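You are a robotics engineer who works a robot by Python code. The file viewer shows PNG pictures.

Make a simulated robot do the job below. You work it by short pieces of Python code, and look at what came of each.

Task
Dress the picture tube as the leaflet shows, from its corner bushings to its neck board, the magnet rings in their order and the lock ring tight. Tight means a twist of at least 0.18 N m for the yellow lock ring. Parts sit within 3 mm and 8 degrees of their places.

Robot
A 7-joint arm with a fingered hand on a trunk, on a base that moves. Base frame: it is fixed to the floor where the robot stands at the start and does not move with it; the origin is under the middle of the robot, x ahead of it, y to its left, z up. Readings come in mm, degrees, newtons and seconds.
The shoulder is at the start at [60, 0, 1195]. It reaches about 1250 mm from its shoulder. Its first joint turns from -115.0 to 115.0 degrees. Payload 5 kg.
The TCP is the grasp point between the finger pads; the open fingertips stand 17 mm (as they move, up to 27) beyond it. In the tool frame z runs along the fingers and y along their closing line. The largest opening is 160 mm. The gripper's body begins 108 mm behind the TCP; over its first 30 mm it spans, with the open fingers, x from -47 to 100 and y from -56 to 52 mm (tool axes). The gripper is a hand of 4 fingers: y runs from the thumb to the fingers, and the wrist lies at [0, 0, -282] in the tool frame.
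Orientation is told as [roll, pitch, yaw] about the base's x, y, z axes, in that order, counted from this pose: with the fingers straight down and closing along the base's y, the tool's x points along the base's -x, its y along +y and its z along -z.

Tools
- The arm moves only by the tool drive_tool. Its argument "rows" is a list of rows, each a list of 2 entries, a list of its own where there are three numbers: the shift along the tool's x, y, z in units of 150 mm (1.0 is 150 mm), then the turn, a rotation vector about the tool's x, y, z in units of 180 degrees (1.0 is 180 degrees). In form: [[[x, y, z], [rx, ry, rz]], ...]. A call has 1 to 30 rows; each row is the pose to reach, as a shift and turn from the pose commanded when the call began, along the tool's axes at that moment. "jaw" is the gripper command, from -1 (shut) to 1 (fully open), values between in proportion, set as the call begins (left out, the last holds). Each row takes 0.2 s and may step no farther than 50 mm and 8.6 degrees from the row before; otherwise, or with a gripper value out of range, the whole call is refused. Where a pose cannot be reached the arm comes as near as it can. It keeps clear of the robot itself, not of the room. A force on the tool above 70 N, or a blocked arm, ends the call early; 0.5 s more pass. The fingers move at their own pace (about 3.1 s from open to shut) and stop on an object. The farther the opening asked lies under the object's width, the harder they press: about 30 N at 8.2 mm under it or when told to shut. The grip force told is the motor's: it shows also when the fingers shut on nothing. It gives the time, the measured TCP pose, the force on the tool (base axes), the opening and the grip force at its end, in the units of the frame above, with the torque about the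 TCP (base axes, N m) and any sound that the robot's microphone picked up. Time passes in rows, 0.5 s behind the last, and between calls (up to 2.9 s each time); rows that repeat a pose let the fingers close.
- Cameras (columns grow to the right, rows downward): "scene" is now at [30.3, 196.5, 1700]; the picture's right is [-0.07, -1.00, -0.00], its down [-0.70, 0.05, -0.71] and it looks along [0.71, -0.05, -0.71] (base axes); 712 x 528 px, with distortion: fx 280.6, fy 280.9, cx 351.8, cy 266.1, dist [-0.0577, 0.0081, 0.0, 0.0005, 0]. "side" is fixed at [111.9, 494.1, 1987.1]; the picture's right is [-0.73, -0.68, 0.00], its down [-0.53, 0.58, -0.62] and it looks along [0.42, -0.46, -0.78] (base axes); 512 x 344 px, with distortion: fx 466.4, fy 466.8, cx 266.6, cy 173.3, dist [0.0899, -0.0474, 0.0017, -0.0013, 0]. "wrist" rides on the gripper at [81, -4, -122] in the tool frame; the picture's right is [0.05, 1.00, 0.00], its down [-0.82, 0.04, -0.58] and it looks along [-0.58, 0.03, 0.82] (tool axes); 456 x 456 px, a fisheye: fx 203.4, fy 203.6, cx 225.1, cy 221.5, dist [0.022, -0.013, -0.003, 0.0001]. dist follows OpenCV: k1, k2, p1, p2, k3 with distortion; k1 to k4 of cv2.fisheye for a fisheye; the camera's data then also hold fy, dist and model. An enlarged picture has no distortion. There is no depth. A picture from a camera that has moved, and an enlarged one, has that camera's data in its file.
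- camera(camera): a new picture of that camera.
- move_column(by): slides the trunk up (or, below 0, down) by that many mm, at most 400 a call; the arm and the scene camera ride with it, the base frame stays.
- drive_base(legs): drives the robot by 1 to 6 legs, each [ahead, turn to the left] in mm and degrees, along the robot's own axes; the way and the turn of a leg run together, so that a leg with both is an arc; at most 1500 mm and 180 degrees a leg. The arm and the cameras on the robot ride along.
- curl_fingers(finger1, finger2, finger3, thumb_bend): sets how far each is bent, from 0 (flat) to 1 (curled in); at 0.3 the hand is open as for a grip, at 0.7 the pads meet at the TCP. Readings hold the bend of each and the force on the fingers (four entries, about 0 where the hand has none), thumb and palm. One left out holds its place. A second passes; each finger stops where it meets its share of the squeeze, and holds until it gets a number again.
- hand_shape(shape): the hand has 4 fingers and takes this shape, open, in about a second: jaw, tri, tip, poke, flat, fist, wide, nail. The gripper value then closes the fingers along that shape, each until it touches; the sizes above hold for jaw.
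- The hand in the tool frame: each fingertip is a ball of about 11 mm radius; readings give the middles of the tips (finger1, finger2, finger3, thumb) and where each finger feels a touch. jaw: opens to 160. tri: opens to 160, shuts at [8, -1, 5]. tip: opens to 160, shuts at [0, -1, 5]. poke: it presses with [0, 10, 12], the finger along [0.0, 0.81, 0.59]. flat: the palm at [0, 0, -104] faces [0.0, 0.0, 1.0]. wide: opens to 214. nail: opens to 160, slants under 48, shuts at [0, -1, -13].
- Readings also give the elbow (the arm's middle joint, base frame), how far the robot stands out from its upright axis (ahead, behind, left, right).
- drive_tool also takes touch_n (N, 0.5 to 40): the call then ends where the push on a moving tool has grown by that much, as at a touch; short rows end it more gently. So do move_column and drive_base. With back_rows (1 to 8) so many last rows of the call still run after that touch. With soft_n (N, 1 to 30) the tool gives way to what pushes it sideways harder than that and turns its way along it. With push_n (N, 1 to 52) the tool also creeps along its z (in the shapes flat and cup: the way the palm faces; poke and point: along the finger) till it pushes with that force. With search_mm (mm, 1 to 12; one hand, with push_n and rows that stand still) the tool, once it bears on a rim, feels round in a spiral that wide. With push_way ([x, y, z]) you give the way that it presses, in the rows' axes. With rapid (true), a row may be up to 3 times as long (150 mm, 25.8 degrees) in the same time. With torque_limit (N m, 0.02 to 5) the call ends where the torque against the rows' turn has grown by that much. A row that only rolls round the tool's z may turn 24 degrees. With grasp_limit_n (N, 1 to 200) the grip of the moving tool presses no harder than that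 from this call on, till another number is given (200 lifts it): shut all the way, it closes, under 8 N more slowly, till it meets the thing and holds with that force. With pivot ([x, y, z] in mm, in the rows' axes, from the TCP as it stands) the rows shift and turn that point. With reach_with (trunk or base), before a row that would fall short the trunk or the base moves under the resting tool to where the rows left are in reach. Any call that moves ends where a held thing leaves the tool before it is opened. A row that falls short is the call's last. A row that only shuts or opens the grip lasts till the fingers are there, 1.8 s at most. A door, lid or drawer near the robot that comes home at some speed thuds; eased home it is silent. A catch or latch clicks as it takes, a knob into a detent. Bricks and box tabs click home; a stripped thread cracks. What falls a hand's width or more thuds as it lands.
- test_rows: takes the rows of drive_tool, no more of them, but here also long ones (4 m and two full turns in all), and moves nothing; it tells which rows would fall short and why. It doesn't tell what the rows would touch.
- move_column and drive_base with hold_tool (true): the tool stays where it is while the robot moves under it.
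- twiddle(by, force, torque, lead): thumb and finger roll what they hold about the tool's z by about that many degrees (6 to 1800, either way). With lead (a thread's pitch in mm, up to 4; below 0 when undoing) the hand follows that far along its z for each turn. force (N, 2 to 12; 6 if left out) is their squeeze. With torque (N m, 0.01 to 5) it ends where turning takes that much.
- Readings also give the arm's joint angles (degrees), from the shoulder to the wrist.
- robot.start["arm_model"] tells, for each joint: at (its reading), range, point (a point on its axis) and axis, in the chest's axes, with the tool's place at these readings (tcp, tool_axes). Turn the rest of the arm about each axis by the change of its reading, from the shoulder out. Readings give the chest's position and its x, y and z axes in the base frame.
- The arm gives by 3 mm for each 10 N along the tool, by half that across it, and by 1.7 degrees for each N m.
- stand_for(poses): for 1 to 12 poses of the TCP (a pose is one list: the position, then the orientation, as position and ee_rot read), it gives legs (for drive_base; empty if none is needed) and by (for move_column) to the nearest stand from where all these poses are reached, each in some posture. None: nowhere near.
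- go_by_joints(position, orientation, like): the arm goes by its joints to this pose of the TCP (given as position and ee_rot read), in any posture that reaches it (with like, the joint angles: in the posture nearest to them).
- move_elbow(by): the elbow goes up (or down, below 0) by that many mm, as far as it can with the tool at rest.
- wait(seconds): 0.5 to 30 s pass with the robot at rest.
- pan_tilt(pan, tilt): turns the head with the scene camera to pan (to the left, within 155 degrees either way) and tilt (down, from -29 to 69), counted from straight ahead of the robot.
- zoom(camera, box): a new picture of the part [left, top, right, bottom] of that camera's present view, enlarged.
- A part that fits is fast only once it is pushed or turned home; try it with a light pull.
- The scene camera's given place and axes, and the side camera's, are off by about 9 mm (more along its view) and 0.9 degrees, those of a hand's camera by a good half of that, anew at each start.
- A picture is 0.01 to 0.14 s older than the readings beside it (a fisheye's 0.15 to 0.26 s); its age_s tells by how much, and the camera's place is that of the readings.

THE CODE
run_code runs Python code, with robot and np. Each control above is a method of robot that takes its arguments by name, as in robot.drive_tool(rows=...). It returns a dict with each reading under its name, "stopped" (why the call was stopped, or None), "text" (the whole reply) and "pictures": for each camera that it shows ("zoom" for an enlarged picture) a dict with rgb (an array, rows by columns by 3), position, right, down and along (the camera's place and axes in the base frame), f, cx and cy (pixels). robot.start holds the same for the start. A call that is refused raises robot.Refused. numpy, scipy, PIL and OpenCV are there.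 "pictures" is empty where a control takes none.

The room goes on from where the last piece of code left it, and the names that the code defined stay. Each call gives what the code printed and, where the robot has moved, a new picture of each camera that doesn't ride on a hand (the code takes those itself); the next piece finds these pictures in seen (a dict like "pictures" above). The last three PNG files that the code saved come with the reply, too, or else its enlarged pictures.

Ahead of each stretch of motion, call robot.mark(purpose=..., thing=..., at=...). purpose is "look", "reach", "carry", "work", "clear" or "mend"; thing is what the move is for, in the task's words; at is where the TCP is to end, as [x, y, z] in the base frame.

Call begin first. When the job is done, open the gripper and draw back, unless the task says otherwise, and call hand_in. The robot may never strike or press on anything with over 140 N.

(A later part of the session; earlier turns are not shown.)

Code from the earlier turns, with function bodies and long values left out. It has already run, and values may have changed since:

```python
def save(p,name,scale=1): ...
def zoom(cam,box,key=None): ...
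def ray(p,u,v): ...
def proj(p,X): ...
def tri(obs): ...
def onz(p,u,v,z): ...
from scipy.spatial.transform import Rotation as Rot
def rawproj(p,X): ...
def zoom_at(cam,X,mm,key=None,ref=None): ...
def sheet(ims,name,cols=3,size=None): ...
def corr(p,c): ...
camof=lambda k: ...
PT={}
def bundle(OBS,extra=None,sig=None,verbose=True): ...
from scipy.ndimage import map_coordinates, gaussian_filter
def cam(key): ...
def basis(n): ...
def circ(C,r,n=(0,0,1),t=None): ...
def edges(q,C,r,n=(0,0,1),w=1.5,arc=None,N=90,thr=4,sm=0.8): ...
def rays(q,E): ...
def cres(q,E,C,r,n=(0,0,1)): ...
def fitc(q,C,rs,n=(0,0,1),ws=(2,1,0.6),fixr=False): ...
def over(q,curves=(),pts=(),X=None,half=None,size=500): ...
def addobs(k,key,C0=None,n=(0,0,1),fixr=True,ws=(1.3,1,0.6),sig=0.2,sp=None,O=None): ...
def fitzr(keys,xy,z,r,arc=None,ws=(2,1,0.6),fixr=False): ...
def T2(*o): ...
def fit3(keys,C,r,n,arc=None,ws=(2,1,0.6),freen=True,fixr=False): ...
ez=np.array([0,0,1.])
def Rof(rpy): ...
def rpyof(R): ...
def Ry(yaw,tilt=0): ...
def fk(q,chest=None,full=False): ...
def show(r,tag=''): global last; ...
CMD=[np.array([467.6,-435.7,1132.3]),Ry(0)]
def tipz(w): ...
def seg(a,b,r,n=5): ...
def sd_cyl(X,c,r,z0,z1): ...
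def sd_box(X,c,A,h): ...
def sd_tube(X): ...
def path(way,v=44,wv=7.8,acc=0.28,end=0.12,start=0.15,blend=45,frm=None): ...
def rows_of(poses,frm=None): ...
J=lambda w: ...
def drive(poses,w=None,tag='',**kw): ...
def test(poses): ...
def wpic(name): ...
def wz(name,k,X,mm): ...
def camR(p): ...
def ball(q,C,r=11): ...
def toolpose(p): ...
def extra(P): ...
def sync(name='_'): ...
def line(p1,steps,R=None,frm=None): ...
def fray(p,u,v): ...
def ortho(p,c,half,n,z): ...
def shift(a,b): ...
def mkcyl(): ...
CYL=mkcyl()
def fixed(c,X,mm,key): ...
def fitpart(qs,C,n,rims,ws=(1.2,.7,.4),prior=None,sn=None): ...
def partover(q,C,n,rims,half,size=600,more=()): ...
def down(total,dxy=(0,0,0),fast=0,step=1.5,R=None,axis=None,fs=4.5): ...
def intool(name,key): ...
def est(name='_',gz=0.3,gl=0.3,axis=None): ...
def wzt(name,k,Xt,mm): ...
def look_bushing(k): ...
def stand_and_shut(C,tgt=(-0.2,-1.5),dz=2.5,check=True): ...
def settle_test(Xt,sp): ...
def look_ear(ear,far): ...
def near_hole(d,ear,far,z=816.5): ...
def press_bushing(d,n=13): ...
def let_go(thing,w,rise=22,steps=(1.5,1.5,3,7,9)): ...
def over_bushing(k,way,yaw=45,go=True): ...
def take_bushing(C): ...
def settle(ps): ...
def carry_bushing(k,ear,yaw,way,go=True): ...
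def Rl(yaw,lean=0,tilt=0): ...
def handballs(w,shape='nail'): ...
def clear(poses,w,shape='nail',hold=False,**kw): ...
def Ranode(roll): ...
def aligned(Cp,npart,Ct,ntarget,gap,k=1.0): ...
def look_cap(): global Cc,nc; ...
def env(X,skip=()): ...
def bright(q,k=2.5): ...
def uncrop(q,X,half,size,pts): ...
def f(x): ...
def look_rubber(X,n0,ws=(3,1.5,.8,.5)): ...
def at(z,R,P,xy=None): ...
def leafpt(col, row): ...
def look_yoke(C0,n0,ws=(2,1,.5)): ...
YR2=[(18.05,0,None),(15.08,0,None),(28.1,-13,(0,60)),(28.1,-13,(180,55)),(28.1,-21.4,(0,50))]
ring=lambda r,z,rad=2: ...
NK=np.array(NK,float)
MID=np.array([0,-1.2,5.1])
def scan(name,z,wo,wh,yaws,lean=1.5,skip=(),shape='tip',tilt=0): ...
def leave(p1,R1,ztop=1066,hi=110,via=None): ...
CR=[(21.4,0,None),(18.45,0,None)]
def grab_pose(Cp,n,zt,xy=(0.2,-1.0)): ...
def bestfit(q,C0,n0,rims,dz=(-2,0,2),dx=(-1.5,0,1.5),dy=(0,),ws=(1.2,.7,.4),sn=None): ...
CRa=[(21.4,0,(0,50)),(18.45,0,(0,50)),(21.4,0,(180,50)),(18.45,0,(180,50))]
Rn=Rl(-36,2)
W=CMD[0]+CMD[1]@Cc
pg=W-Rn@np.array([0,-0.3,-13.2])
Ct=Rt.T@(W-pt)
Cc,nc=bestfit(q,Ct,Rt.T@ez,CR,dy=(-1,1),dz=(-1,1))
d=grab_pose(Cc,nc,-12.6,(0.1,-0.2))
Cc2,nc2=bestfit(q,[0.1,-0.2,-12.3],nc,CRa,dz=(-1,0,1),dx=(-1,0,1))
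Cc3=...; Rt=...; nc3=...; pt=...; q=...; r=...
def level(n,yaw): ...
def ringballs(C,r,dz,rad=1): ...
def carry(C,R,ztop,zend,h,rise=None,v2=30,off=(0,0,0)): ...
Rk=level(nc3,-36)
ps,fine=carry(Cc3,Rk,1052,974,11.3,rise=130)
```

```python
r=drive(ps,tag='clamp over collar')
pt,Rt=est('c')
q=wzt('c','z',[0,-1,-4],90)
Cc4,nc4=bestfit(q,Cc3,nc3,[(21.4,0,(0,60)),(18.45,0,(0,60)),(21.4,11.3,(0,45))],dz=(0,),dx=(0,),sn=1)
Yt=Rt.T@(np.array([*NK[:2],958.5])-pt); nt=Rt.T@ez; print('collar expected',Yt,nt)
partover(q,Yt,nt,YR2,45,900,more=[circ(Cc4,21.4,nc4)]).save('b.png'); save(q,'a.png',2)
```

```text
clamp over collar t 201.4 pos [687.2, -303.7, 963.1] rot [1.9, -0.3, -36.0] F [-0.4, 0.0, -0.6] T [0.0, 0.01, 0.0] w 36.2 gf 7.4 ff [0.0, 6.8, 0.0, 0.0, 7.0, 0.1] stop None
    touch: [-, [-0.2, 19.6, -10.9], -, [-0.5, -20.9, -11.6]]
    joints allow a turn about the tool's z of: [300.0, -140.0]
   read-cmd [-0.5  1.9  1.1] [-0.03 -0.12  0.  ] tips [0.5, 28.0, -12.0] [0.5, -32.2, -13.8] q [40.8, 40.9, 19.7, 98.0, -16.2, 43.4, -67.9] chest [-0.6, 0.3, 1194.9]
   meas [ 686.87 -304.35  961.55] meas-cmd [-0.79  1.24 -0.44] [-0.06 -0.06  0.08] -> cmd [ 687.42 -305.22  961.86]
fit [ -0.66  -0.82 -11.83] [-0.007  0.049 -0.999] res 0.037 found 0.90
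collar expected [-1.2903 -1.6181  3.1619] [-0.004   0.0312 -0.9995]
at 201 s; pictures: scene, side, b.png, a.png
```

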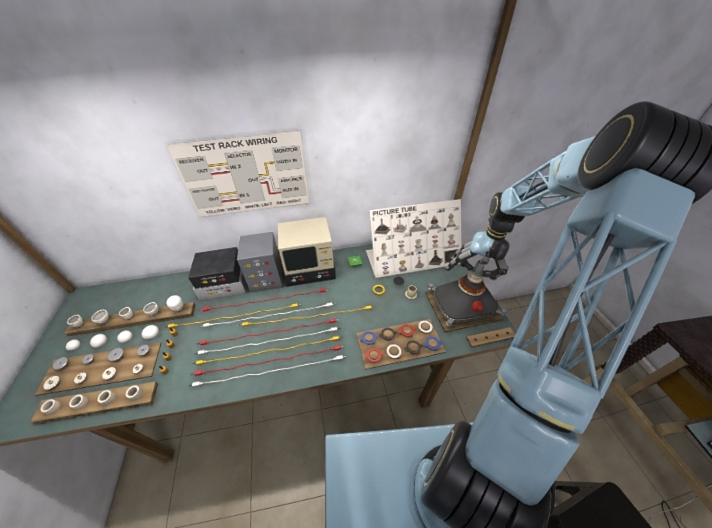

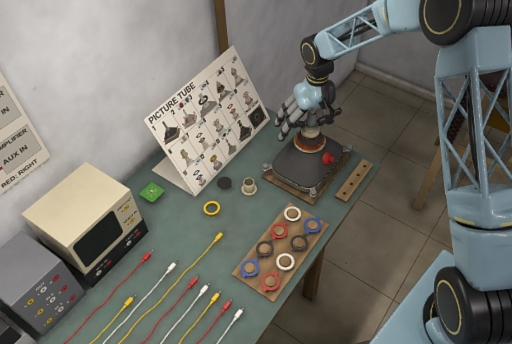

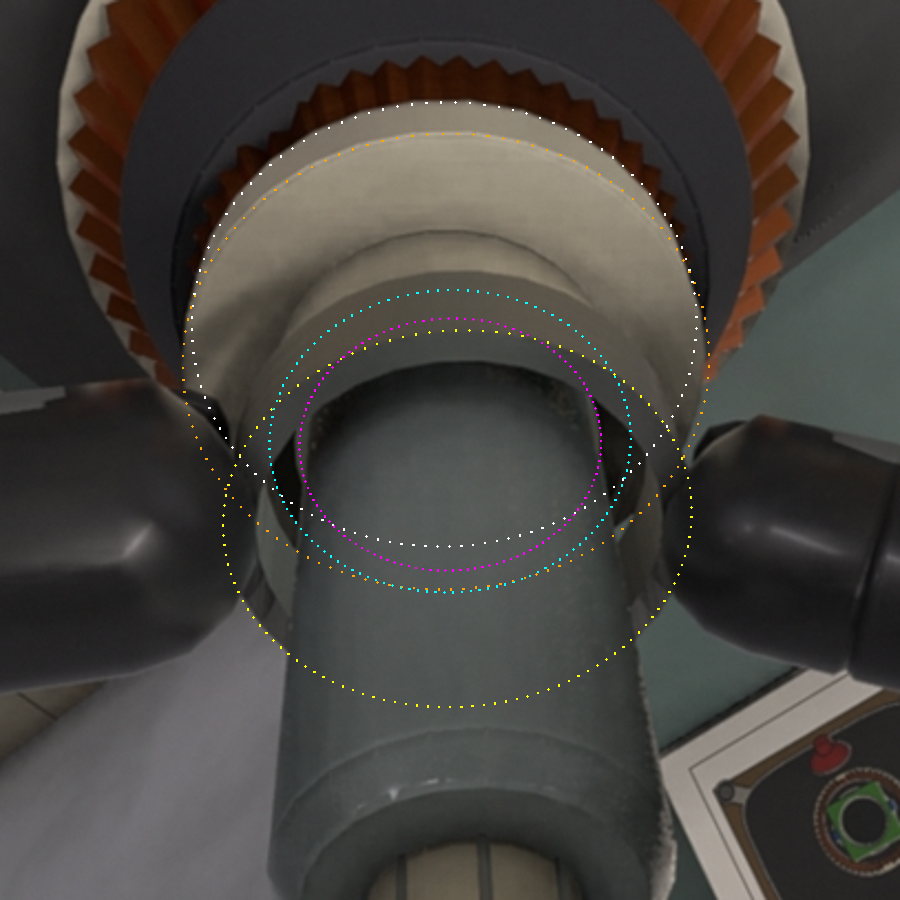

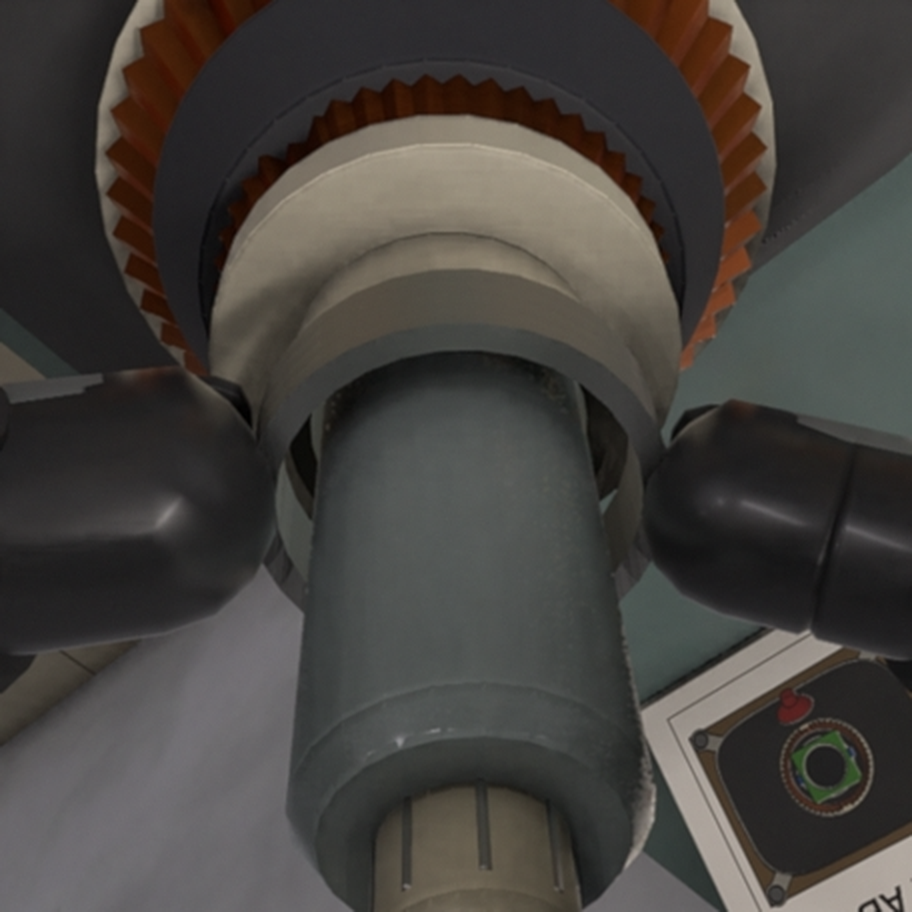

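```python
YF=[(28.1,-13,(0,80)),(28.1,-21.4,(0,65)),(18.05,-13,(0,40))]
for sn in (0.1,3):
    Yc,yn=bestfit(q,Yt,nt,YF,dz=(-1,0,1),dx=(-1,0,1),sn=sn)
Yc,yn=bestfit(q,Yt,nt,YF,dz=(-1,0,1),dx=(-1,0,1),sn=0.1)
Cz,_,_,_=fitc(q,Yt,YF,nt,ws=(1.2,.7,.4),fixr=True); print('z fixed',Cz)
def silh(q,C,n,r,zs,w=1.5):
    """offset of a cylinder's axis from its two silhouettes: gives sideways shift and half width error (mm)"""
    out=[]; img=gaussian_filter(q['rgb'].astype(float),(.8,.8,0))
    for z in zs:
        A=np.array(C)+np.array(n)*z; v=q['position']-A; v=v-n*(v@n); D=np.linalg.norm(v); u=v/D; s=np.cross(n,u); row=[]
        for sg in (-1,1):
            t=np.arange(-w,w+.001,0.05); rr=r+t
            X=A+np.outer(rr*rr/D,u)+sg*np.outer(rr*np.sqrt(1-(rr/D)**2),s); G=proj(q,X)
            V=np.stack([map_coordinates(img[...,c],[G[:,1],G[:,0]],order=3,mode='nearest') for c in range(3)],-1)
            g=np.linalg.norm(np.gradient(V,axis=0),axis=1); j=np.argmax(g[3:-3])+3; row+=[t[j]]
        out.append((z,(row[1]-row[0])/2,(row[1]+row[0])/2))
    print('side axis',s.round(2)); return np.array(out)
print(silh(q,Yc,yn,14.5,np.arange(22,52,4)).round(2))
bot=Cc3-nc3*11.3; k=(bot-Yc)@yn; print('ring bottom over collar',k,'offset',(Yc+yn*k-bot).round(2))
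partover(q,Yc,yn,YF,45,900,more=[circ(Cc3,21.4,nc3),circ(Cc3,18.45,nc3)]).save('b.png')
```

```text
fit [-1.19 -1.9   3.25] [-0.004  0.031 -1.   ] res 0.048 found 0.96
fit [-1.02 -1.9   2.94] [ 0.003  0.031 -1.   ] res 0.042 found 0.96
fit [-1.19 -1.9   3.25] [-0.004  0.031 -1.   ] res 0.048 found 0.96
z fixed [-1.1519 -1.8932  3.1528]
side axis [-0.08 -1.   -0.03]
[[22.    0.03 -0.57]
 [26.    0.3   0.6 ]
 [30.    0.55  0.8 ]
 [34.   -0.33 -0.17]
 [38.   -0.23 -0.27]
 [42.   -0.23 -0.27]
 [46.   -0.2  -0.3 ]
 [50.   -0.45 -0.05]]
ring bottom over collar 4.015064156842968 offset [-0.79 -0.63 -0.02]
at 201 s; pictures: b.png
```

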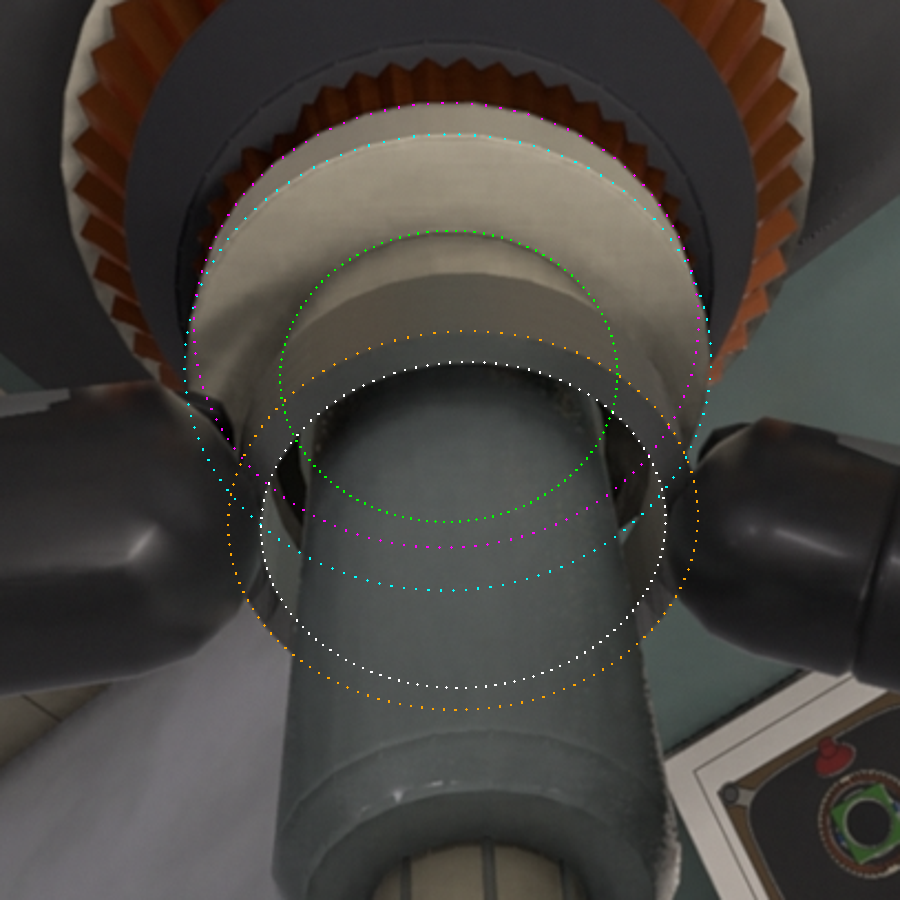

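```python
off=CMD[1]@(Yc+yn*k-bot); z0=CMD[0][2]
p0=CMD[0].copy(); ps=[(p0+off*f-ez*d_,CMD[1]) for f,d_ in [(.7,1),(1,2.2),(1,3.5),(1,5),(1,7.5),(1,10.5),(1,13),(1,15),(1,16.5),(1,18),(1,19),(1,20)]]
r=drive(ps,tag='clamp down',touch_n=4)
pt,Rt=est('c',gz=1); print('went',z0-CMD[0][2])
q=wzt('c','z',[0,-1,-8],90)
Cc4,nc4=bestfit(q,Cc3,nc3,[(21.4,0,(0,60)),(18.45,0,(0,60)),(21.4,-11.3,(0,45))],dz=(-1,0),dx=(0,),sn=1)
Yt=Rt.T@(np.array([*NK[:2],958.5])-pt); nt=Rt.T@ez
Yc,yn=bestfit(q,Yt,nt,YF[:2],dz=(-1,0,1),dx=(-1,0,1),sn=0.1); print('clamp top below collar top',(Yc-Cc4)@yn)
partover(q,Yc,yn,YF[:2]+[(18.05,0,0)],45,900,more=[circ(Cc4,21.4,nc4)]).save('b.png')
```

```text
clamp down t 204.7 pos [687.7, -304.5, 945.2] rot [1.9, -0.3, -36.0] F [-0.8, 0.9, 2.6] T [0.0, 0.02, -0.03] w 36.5 gf 7.9 ff [0.0, 8.3, 0.1, 0.0, 8.3, 0.0] stop stopped in row 12: the force on the tool changed by as much as was asked; the commanded pose now lies on the row's line, as far along as the tool got
    touch: [-, [0.6, 19.8, -11.0], -, [-1.0, -20.4, -13.1]]
    joints allow a turn about the tool's z of: [300.0, -140.0]
    stopped in row 12: the force on the tool changed by as much as was asked; the commanded pose now lies on the row's line, as far along as the tool got
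   read-cmd [0.  1.7 3.3] [-0.02 -0.11 -0.01] tips [0.5, 28.0, -12.0] [0.0, -30.9, -14.0] q [40.5, 42.3, 19.2, 98.0, -16.7, 41.9, -67.7] chest [-0.8, 0.3, 1194.9]
   meas [ 687.67 -305.45  944.02] meas-cmd [0.11 0.62 1.38] [-0.02 -0.04  0.03] -> cmd [ 687.72 -306.01  943.24]
went 18.61872418249368
fit [  0.72  -0.73 -15.58] [ 0.006  0.029 -1.   ] res 0.055 found 0.89
fit [ -0.14  -0.16 -13.63] [-0.003  0.032 -0.999] res 0.028 found 0.96
clamp top below collar top -1.9355241733173694
at 205 s; pictures: scene, side, b.png
```

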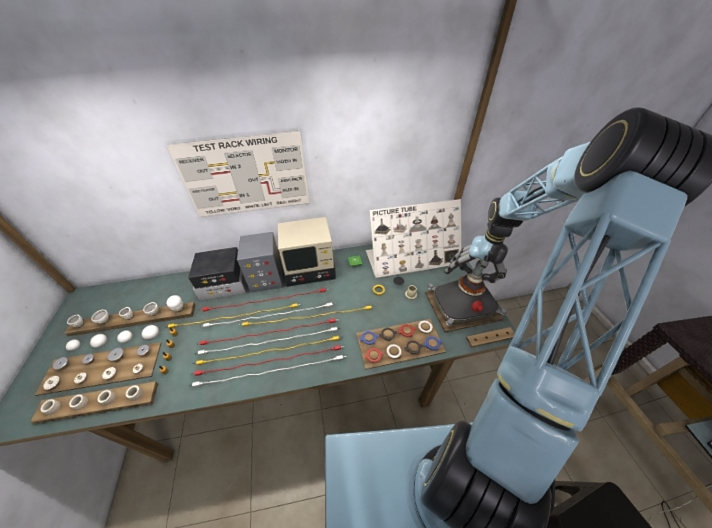

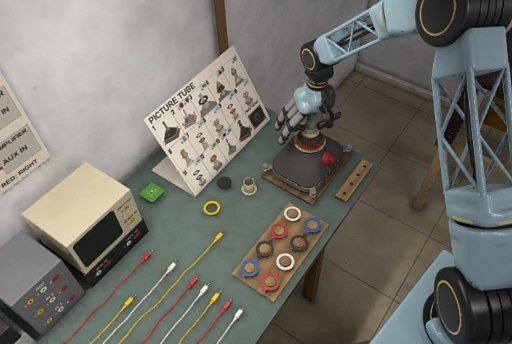

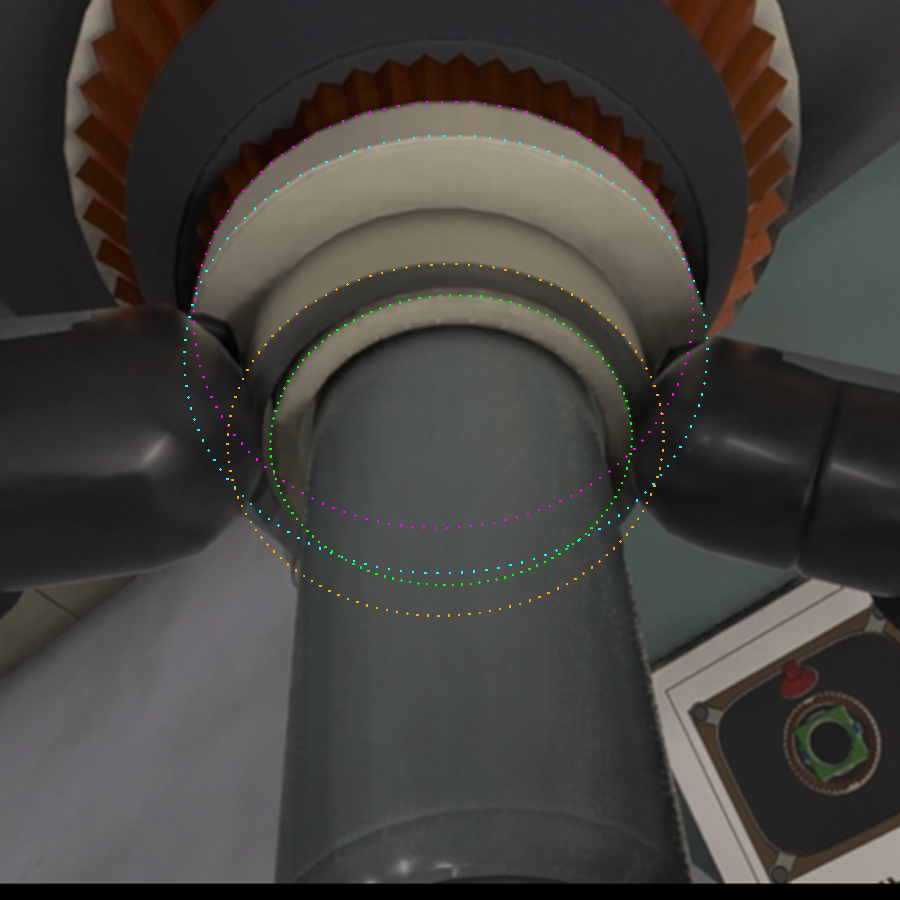

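```python
CYL['seat_clamp']=(NK,21.5,945,957)
r=let_go('grey clamp ring',57,rise=26,steps=(0.7,1.5,4,9,11))
pt,Rt=est('c')
q=wzt('c','z',[0,-1,10],90); Ct=Rt.T@(np.array([*NK[:2],956.8])-pt); nt=Rt.T@ez
C5,n5=bestfit(q,Ct,nt,[(21.4,0,(0,110)),(21.4,-11.3,(0,60))],dz=(-1,0,1),dx=(0,),sn=2); print('clamp top',pt+Rt@C5,Rt@n5)
partover(q,C5,n5,CR,45,800).save('b.png')
print(clear((CMD[0],CMD[1]),160,'tip'))
for y in (-45,-40,-36,-32): scan('sleeve',799,52,34,[y],skip=['sleeveb'])
```

```text
let go t 207.4 pos [688.2, -305.3, 971.0] rot [1.9, -0.3, -36.0] F [-0.1, 0.6, 0.8] T [0.01, 0.0, 0.01] w 56.6 gf 0.2 ff [0.0, 0.0, 0.0, 0.0, 0.0, 0.0] stop None
    joints allow a turn about the tool's z of: [300.0, -140.0]
   read-cmd [0.5 0.7 1.8] [-0.02 -0.1  -0.02] tips [0.2, 39.0, -4.6] [0.0, -41.6, -7.4] q [40.9, 40.4, 19.9, 97.7, -15.9, 44.1, -68.2] chest [-0.7, 0.3, 1194.9]
   meas [ 687.58 -306.4   969.73] meas-cmd [-0.13 -0.39  0.49] [-0.02 -0.04  0.03] -> cmd [ 687.68 -306.12  969.39]
fit [-0.4  -1.13 11.77] [-0.003  0.026 -1.   ] res 0.029 found 0.93
clamp top [ 687.5433 -307.129   957.7635] [-0.0037 -0.0037  1.    ]
[(43.1, 'fingers', 'spigot', 0), (46.1, 'fingers', 'neck', 0), (46.3, 'palm', 'spigot', 0), (50.0, 'idle', 'spigot', 0)]
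sleeve -45 [(18.1, 'idle', 'leaflet'), (22.3, 'pinch', 'bcap')] [(11.5, 'idle', 'bcap'), (22.1, 'idle', 'leaflet')]
sleeve -40 [(22.2, 'idle', 'leaflet'), (22.6, 'fingers', 'earFL')] [(11.5, 'idle', 'bcap'), (19.3, 'idle', 'yellow')]
sleeve -36 [(19.6, 'fingers', 'earFL'), (19.7, 'fingers', 'seat_earFL')] [(11.5, 'idle', 'bcap'), (18.0, 'idle', 'yellow')]
sleeve -32 [(15.8, 'fingers', 'seat_earFL'), (16.1, 'fingers', 'earFL')] [(11.5, 'idle', 'bcap'), (17.4, 'idle', 'yellow')]
at 207 s; pictures: scene, side, b.png
```

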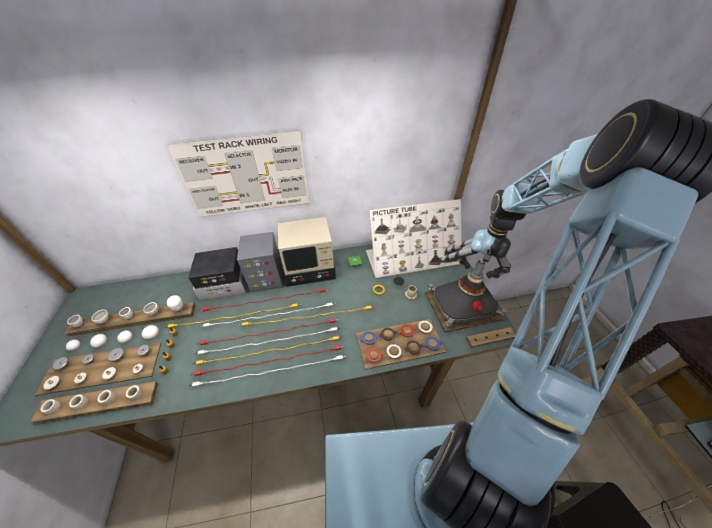

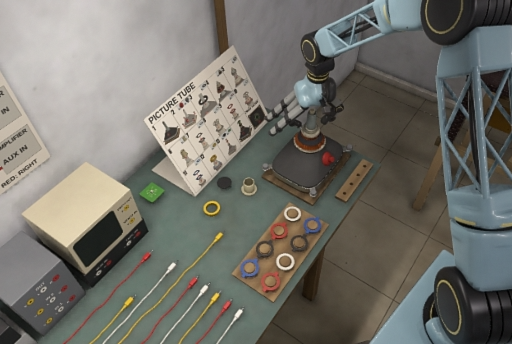

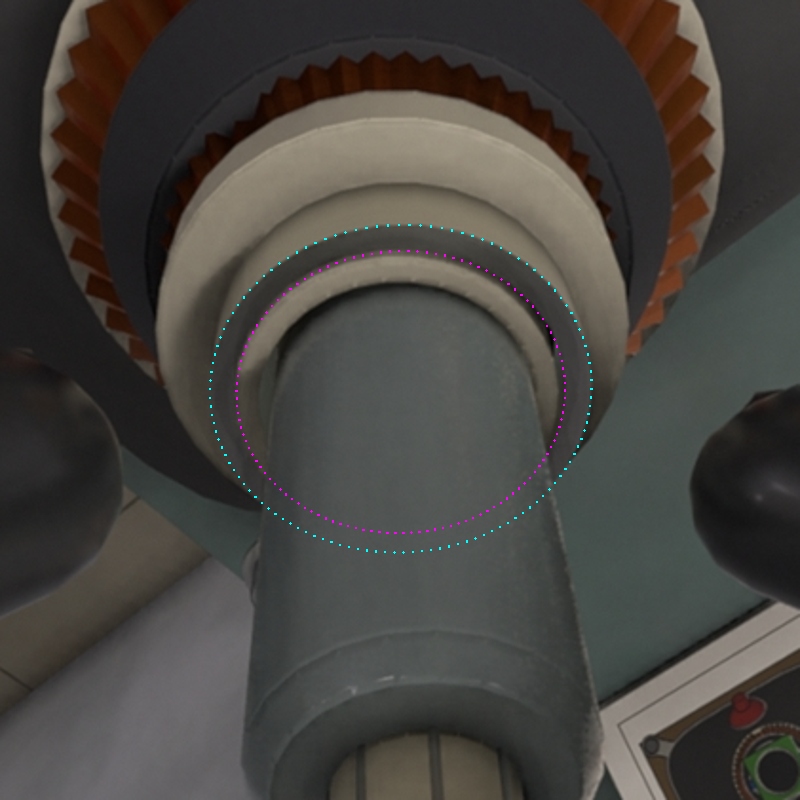

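```python
Rs=Rl(-37.3,1.6)
pS=np.array([*PT['sleeve'][:2],826])-Rs@MID*[1,1,0]
way=leave(pS,Rs); ps=settle(path(way,start=0.3,end=0.1)); fine=path(way,v=6,wv=2)
c1=clear(fine[:45],160,'tip',n=3); c2=clear(fine[30:62],110,'tip',n=3); c3=clear(fine,60,'tip',n=3); print(len(ps),len(fine),c1,c2,c3)
assert min(c1[0][0],c2[0][0],c3[0][0])>6
robot.mark(purpose='reach',thing='beige sleeve',at=(pS-[0,0,27]).round().tolist())
r=show(robot.hand_shape(shape='tip'),'tip')
r=drive(ps,w=52,tag='to sleeve')
pt,Rt=est('s')
Ct=Rt.T@(PT['sleeve']-pt); nt=Rt.T@ez
q=wzt('s','z',Ct-nt*15,100); SR=[(15.05,0,None),(25.1,-38,(0,80)),(25.1,-43,(0,60))]
Cs,ns=bestfit(q,Ct,nt,SR,dy=(-1.5,0,1.5),dz=(-1,1),sn=1); print('exp',Ct,'world',pt+Rt@Cs)
partover(q,Cs-ns*15,ns,[(a,b+15,c) for a,b,c in SR],48,900).save('b.png')
```

```text
16 81 [(18.2, 'pinch', 'spigot', 33), (24.0, 'fingers', 'spigot', 36), (24.3, 'pinch', 'neck', 36)] [(23.3, 'pinch', 'spigot', 0), (30.9, 'fingers', 'spigot', 0), (32.8, 'pinch', 'neck', 0)] [(9.7, 'pinch', 'seat_clamp', 0), (11.5, 'pinch', 'seat_yoke3', 0), (12.7, 'pinch', 'seat_yoke4', 0)]
tip t 208.3 pos [688.2, -305.2, 970.6] rot [1.9, -0.3, -36.0] F [-0.5, -0.1, -0.6] T [-0.01, 0.01, -0.02] w 159.1 gf 0.0 ff [0.0, 0.1, 0.0, 0.0, 0.0, 0.1] stop None
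to sleeve t 211.7 pos [766.4, -108.1, 826.2] rot [1.4, -0.3, -37.4] F [0.7, 0.5, -0.3] T [0.0, 0.03, 0.0] w 52.8 gf 0.0 ff [0.1, 0.0, 0.0, 0.0, 0.0, 0.1] stop None
    joints allow a turn about the tool's z of: [280.0, -150.0]
   read-cmd [ 0.2 -0.6  0.2] [-0.34 -0.12 -0.1 ] tips [-0.3, 35.9, 6.0] [-0.2, -39.3, 3.3] q [19.7, 53.0, 15.0, 94.6, -19.4, 33.9, -47.0] chest [-0.7, 0.5, 1194.9]
   meas [ 766.64 -108.74  825.44] meas-cmd [ 0.48 -1.27 -0.56] [-0.26 -0.09 -0.16] -> cmd [ 766.3  -107.85  825.83]
fit [ 1.3  -1.84 25.18] [ 0.003  0.026 -1.   ] res 0.036 found 0.85
exp [ 0.8156 -1.2174 23.8524] world [ 764.7748 -108.4862  800.4061]
at 212 s; pictures: scene, side, b.png
```

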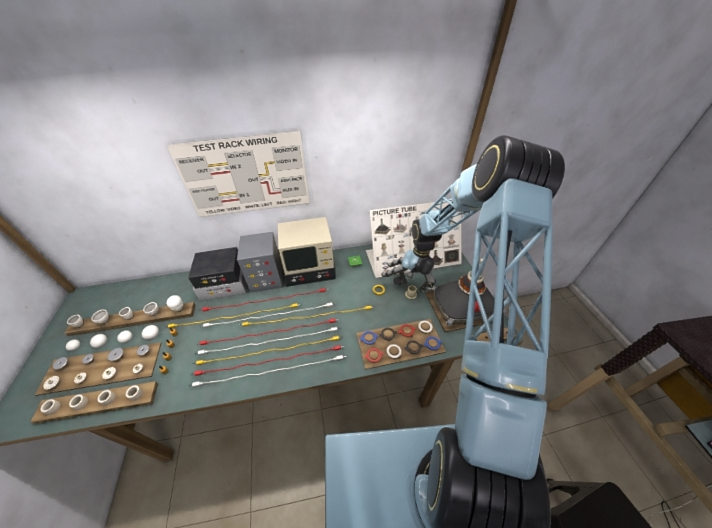

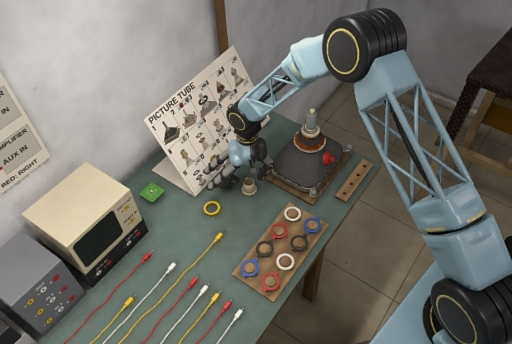

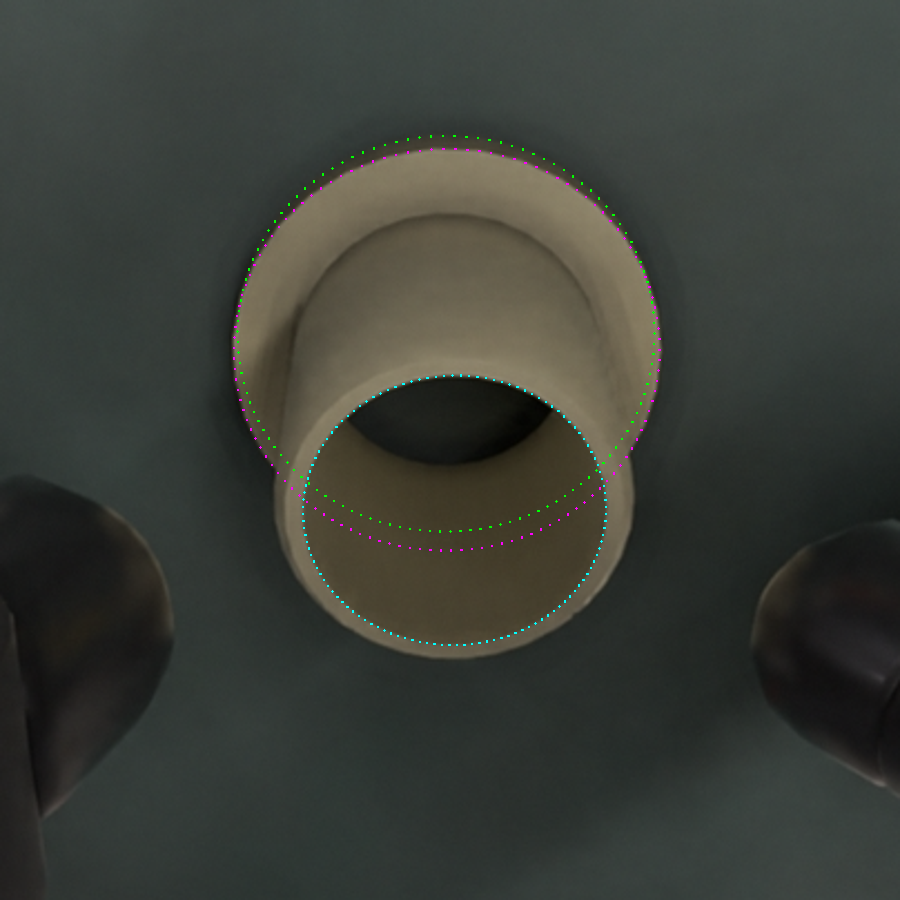

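```python
d=grab_pose(Cs,ns,-4.0,(0.1,-1.0)); print(d)
r=drive(line(CMD[0]+d,[5,9,9,4.5,1.5]),tag='down to sleeve')
r=drive([(CMD[0].copy(),CMD[1])],tag='pinch sleeve',jaw=-1,grasp_limit_n=10)
robot.mark(purpose='carry',thing='beige sleeve',at=at(1001.5,CMD[1],np.array([0,-1,-4.])).round().tolist())
r=drive(settle(line(CMD[0]+[0,0,22],[4,8,7,3])),tag='lift')
pt,Rt=est('s')
q=wzt('s','z',[0,-1.5,10],100)
Cs2,ns2=bestfit(q,[0.1,-1,-4],ns,SR,dy=(-1,0,1),dz=(-1,1))
partover(q,Cs2-ns2*15,ns2,[(a,b+15,c) for a,b,c in SR],48,900).save('b.png')
```

```text
[ -0.9594   0.6825 -29.1975]
down to sleeve t 213.0 pos [764.8, -106.7, 797.5] rot [1.4, -0.2, -37.4] F [-0.2, 0.2, -0.3] T [0.01, 0.0, 0.03] w 52.8 gf 0.1 ff [0.0, 0.1, 0.0, 0.0, 0.0, 0.0] stop None
    joints allow a turn about the tool's z of: [280.0, -160.0]
   read-cmd [-0.5  0.5  0.9] [-0.23 -0.02 -0.07] tips [-0.3, 35.9, 6.0] [-0.2, -39.3, 3.3] q [19.1, 55.5, 14.1, 94.1, -19.9, 31.9, -46.6] chest [-0.6, 0.4, 1194.9]
pinch sleeve t 214.5 pos [764.8, -106.8, 797.7] rot [1.4, -0.2, -37.4] F [-0.4, -0.8, 0.4] T [0.02, -0.02, -0.01] w 32.8 gf 9.8 ff [0.0, 6.3, 0.1, 0.0, 6.3, 0.0] stop None
    mean force: [-0.28, -0.22, -0.06]
    touch: [-, [1.8, 17.2, 6.0], -, [-1.4, -17.4, 4.2]]
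    joints allow a turn about the tool's z of: [280.0, -160.0]
   read-cmd [-0.5  0.4  1.1] [-0.23 -0.02 -0.07] tips [-0.1, 25.3, 6.7] [0.3, -28.7, 4.1] q [19.1, 55.4, 14.1, 94.2, -19.9, 31.9, -46.6] chest [-0.6, 0.4, 1194.9]
lift t 215.9 pos [765.2, -106.9, 820.4] rot [1.4, -0.3, -37.4] F [-0.5, 0.2, 0.5] T [0.02, 0.01, 0.01] w 30.5 gf 10.0 ff [0.0, 8.6, 0.0, 0.0, 8.5, 0.0] stop None
    touch: [-, [1.2, 16.6, 6.2], -, [-1.2, -17.9, 4.2]]
    joints allow a turn about the tool's z of: [280.0, -150.0]
   read-cmd [-0.1  0.3  1.8] [-0.29 -0.1  -0.07] tips [-0.1, 25.3, 6.7] [0.3, -28.1, 4.8] q [19.6, 53.5, 14.7, 94.6, -19.4, 33.4, -46.9] chest [-0.7, 0.4, 1194.9]
   meas [ 765.4  -107.65  819.3 ] meas-cmd [ 0.06 -0.47  0.67] [-0.19 -0.06 -0.13] -> cmd [ 765.36 -107.31  818.83]
fit [-0.63  0.09 -4.21] [-0.     0.025 -1.   ] res 0.038 found 0.97
at 216 s; pictures: scene, side, b.png
```

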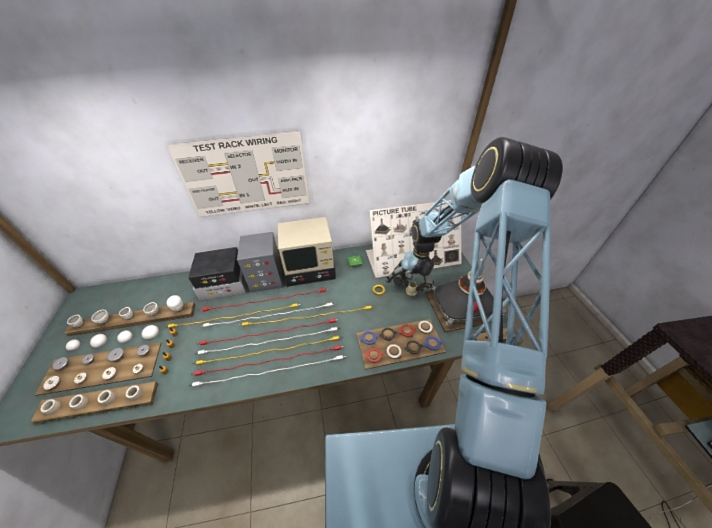

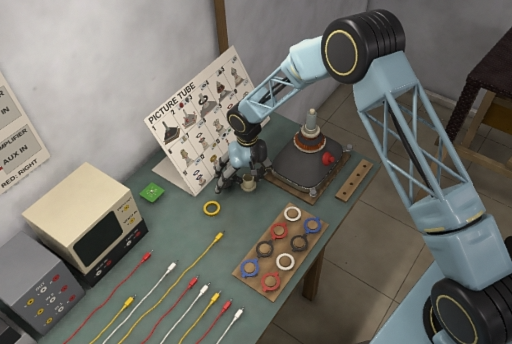

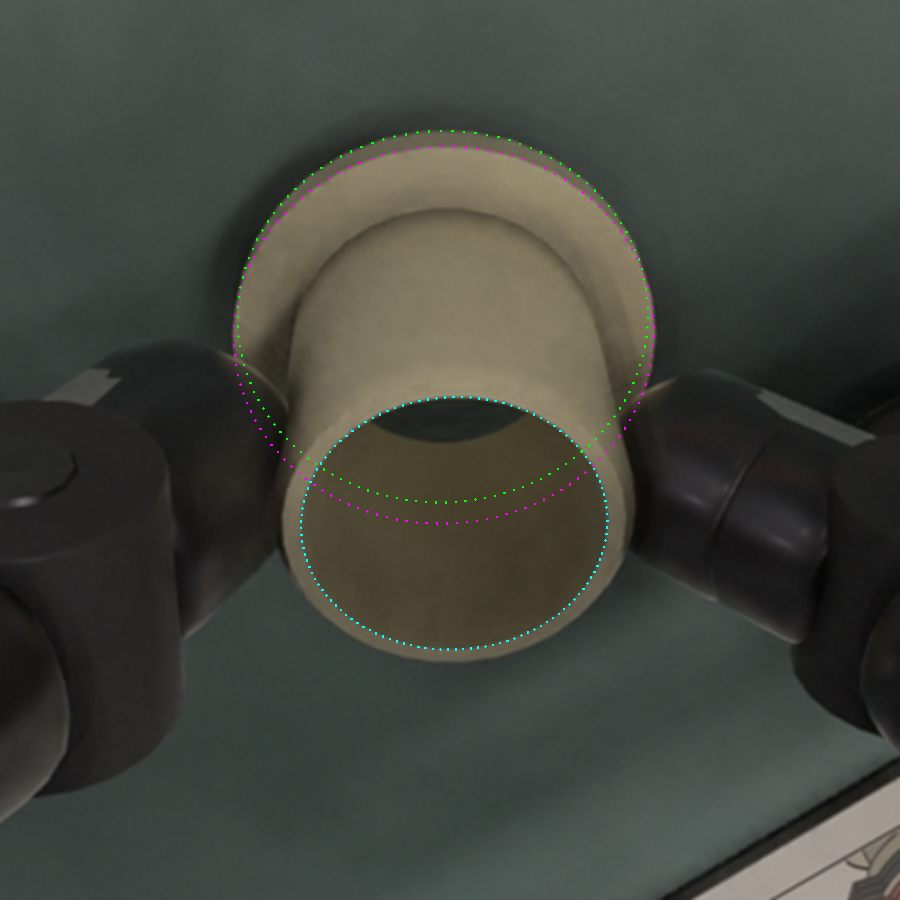

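```python
for k in ('sleeve','sleeveb'): CYL.pop(k,None)
Rk=level(ns2,-37.3)
ps,fine=carry(Cs2,Rk,1083,1060.5,43,rise=150,v2=16)
c=clear(fine,33,'tip',held=ringballs(Cs2,24,42)+ringballs(Cs2,16,42),n=5); print(len(ps),c); test(ps)
assert c[0][0]>2.5 and [x for x in c if x[2] not in('neck','spigot')or x[1]!='held'][0][0]>7
r=drive(ps,tag='sleeve over glass')
pt,Rt=est('s')
q=wzt('s','z',[0,-1.5,40],130)
Cs3,ns3=bestfit(q,Cs2,ns2,SR,dz=(0,),dx=(0,))
Yt=Rt.T@(np.array([*NK[:2],958.8])-pt); nt=Rt.T@ez; print('collar expected',Yt)
q2=wzt('s','y',Yt,100)
YF2=[(28.1,-13,(0,70)),(28.1,-21.4,(0,65)),(21.4,-1.6,(0,45))]
Yc,yn=bestfit(q2,Yt,nt,YF2,dz=(-1,1),dx=(-1,0,1),sn=0.1); Cz,_,_,_=fitc(q2,Yt,YF2[:2],nt,ws=(1.2,.7,.4),fixr=True); print('z fixed',Cz)
bot=Cs3-ns3*43
for Y in (Yt,Yc,Cz): k=(bot-Y)@nt; print('bottom over collar',k,'offset',(Y+nt*k-bot).round(2))
partover(q2,Yc,yn,YF2,45,900,more=[circ(Cs3-ns3*38,25.1,ns3)]).save('b.png')
```

```text
18 [(4.1, 'held', 'neck', 76), (6.5, 'held', 'spigot', 73), (19.7, 'pinch', 'spigot', 76), (21.6, 'held', 'table', 0), (28.3, 'fingers', 'earFL', 0)]
every row is in reach
fingertips at the last pose, as now bent (base frame): [[722.0, -210.0, 1056.0], [702.0, -285.0, 1052.0], [768.0, -249.0, 1056.0], [670.0, -327.0, 1053.0]]
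sleeve over glass t 219.9 pos [686.1, -306.4, 1056.5] rot [1.5, -0.1, -37.5] F [-0.4, -0.4, 0.3] T [0.0, 0.01, 0.0] w 30.5 gf 9.6 ff [0.0, 8.6, 0.0, 0.1, 8.4, 0.0] stop None
    touch: [-, [0.9, 16.4, 5.9], -, [-0.5, -18.0, 4.0]]
    joints allow a turn about the tool's z of: [300.0, -140.0]
   read-cmd [-0.7 -0.   0.2] [-0.02 -0.09 -0.2 ] tips [-0.1, 25.3, 6.7] [0.3, -28.1, 4.8] q [41.6, 34.5, 21.0, 95.4, -13.1, 52.4, -68.5] chest [-0.8, 0.4, 1195.2]
   meas [ 687.03 -306.45 1055.49] meas-cmd [ 0.21 -0.06 -0.8 ] [ 0.01  0.01 -0.19] -> cmd [ 686.88 -306.41 1056.05]
fit [-0.76  0.11 -4.14] [-0.001  0.026 -1.   ] res 0.043 found 0.94
collar expected [-0.6677 -2.4509 96.9381]
fit [-0.03 -2.72 98.1 ] [-0.025  0.053 -0.998] res 0.070 found 0.95
z fixed [ 0.5687 -3.1535 96.923 ]
bottom over collar 58.108248877134464 offset [ 0.17 -0.03 -0.  ]
bottom over collar 59.27722711854717 offset [ 0.81 -0.26 -0.01]
bottom over collar 58.108248877134464 offset [ 1.41 -0.73 -0.02]
at 220 s; pictures: scene, side, b.png
```

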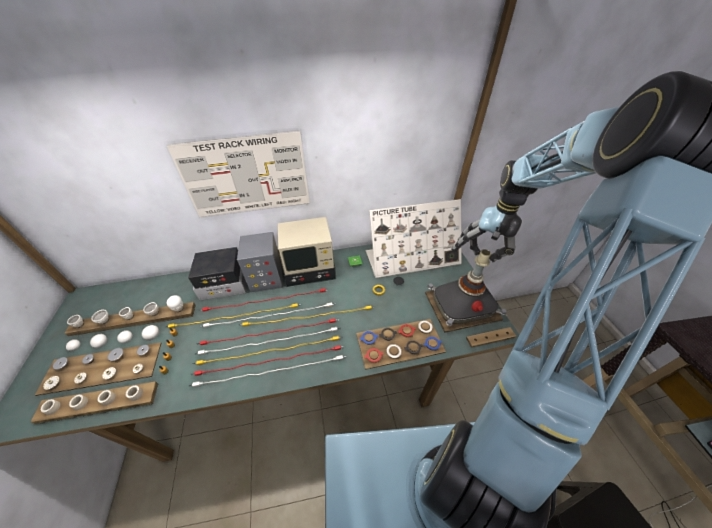

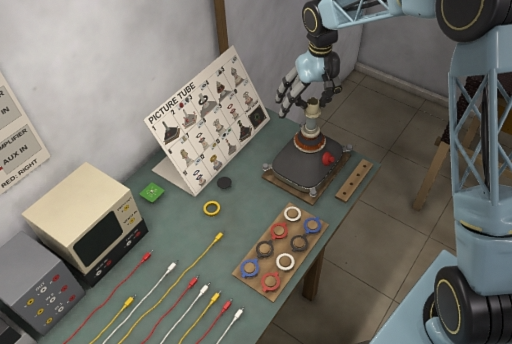

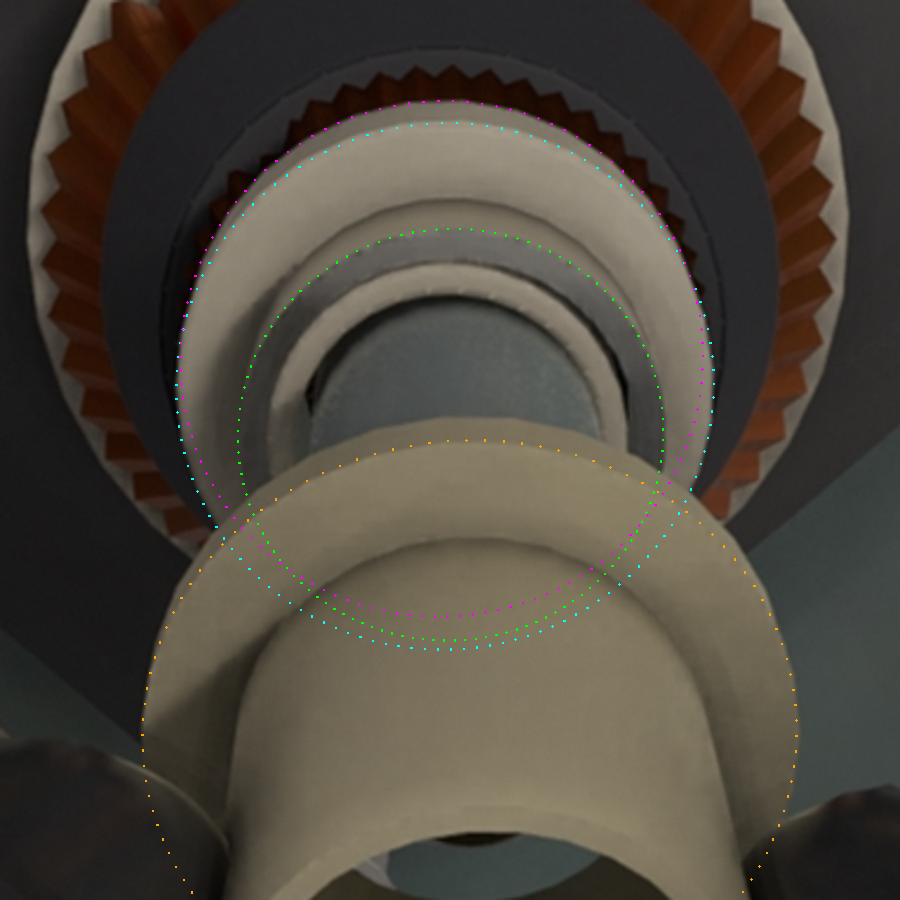

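```python
off=CMD[1]@np.array([0.55,-0.2,0]); z0=CMD[0][2]; p0=CMD[0].copy()
ds=[1.5,3.5,6,8.5,11.5,15.5,20.3,25.1,29.9,34.7,39.5,44.3,49.1,53,55.5,57,58.2,59.2,60.2,61.2,62]
r=drive([(p0+off*min(1,(i+1)/2)-ez*d_,CMD[1]) for i,d_ in enumerate(ds)],tag='sleeve down',touch_n=4.5)
pt,Rt=est('s',gz=1); print('went',z0-CMD[0][2])
q=wzt('s','z',[0,-1.5,20],110)
Cs4,ns4=bestfit(q,Cs3,ns3,[(15.05,0,(0,80)),(25.1,-38,(0,80)),(25.1,-43,(0,60)),(18.05,-38,(0,60))],dz=(-1,0),dx=(0,)); print('sleeve top',pt+Rt@Cs4)
partover(q,Cs4-ns4*20,ns4,[(a,b+20,c) for a,b,c in SR]+[(28.1,20-43-13,0),(28.1,20-43-21.4,0)],50,900).save('b.png')
```

```text
sleeve down t 224.4 pos [687.4, -307.1, 996.5] rot [1.5, -0.1, -37.5] F [2.0, -0.6, 1.9] T [-0.02, -0.03, 0.02] w 30.4 gf 10.1 ff [0.0, 9.3, 0.1, 0.0, 8.3, 0.0] stop None
    touch: [-, [0.8, 17.4, 5.8], -, [-1.0, -17.2, 4.1]]
    joints allow a turn about the tool's z of: [300.0, -140.0]
   read-cmd [ 1.1 -0.9  2.5] [-0.02 -0.1  -0.16] tips [-0.1, 25.3, 6.7] [0.3, -28.1, 4.8] q [40.6, 38.4, 19.5, 97.2, -14.7, 46.6, -67.4] chest [-0.8, 0.4, 1195.2]
   meas [ 687.   -306.93  994.96] meas-cmd [ 0.38 -0.6   0.35] [-0.05 -0.05 -0.16] -> cmd [ 686.44 -306.42  994.39]
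went 61.659088540411744
fit [-0.13  0.08 -5.39] [ 0.012  0.023 -1.   ] res 0.028 found 0.91
sleeve top [ 686.9381 -306.8366 1000.352 ]
at 224 s; pictures: scene, side, b.png
```

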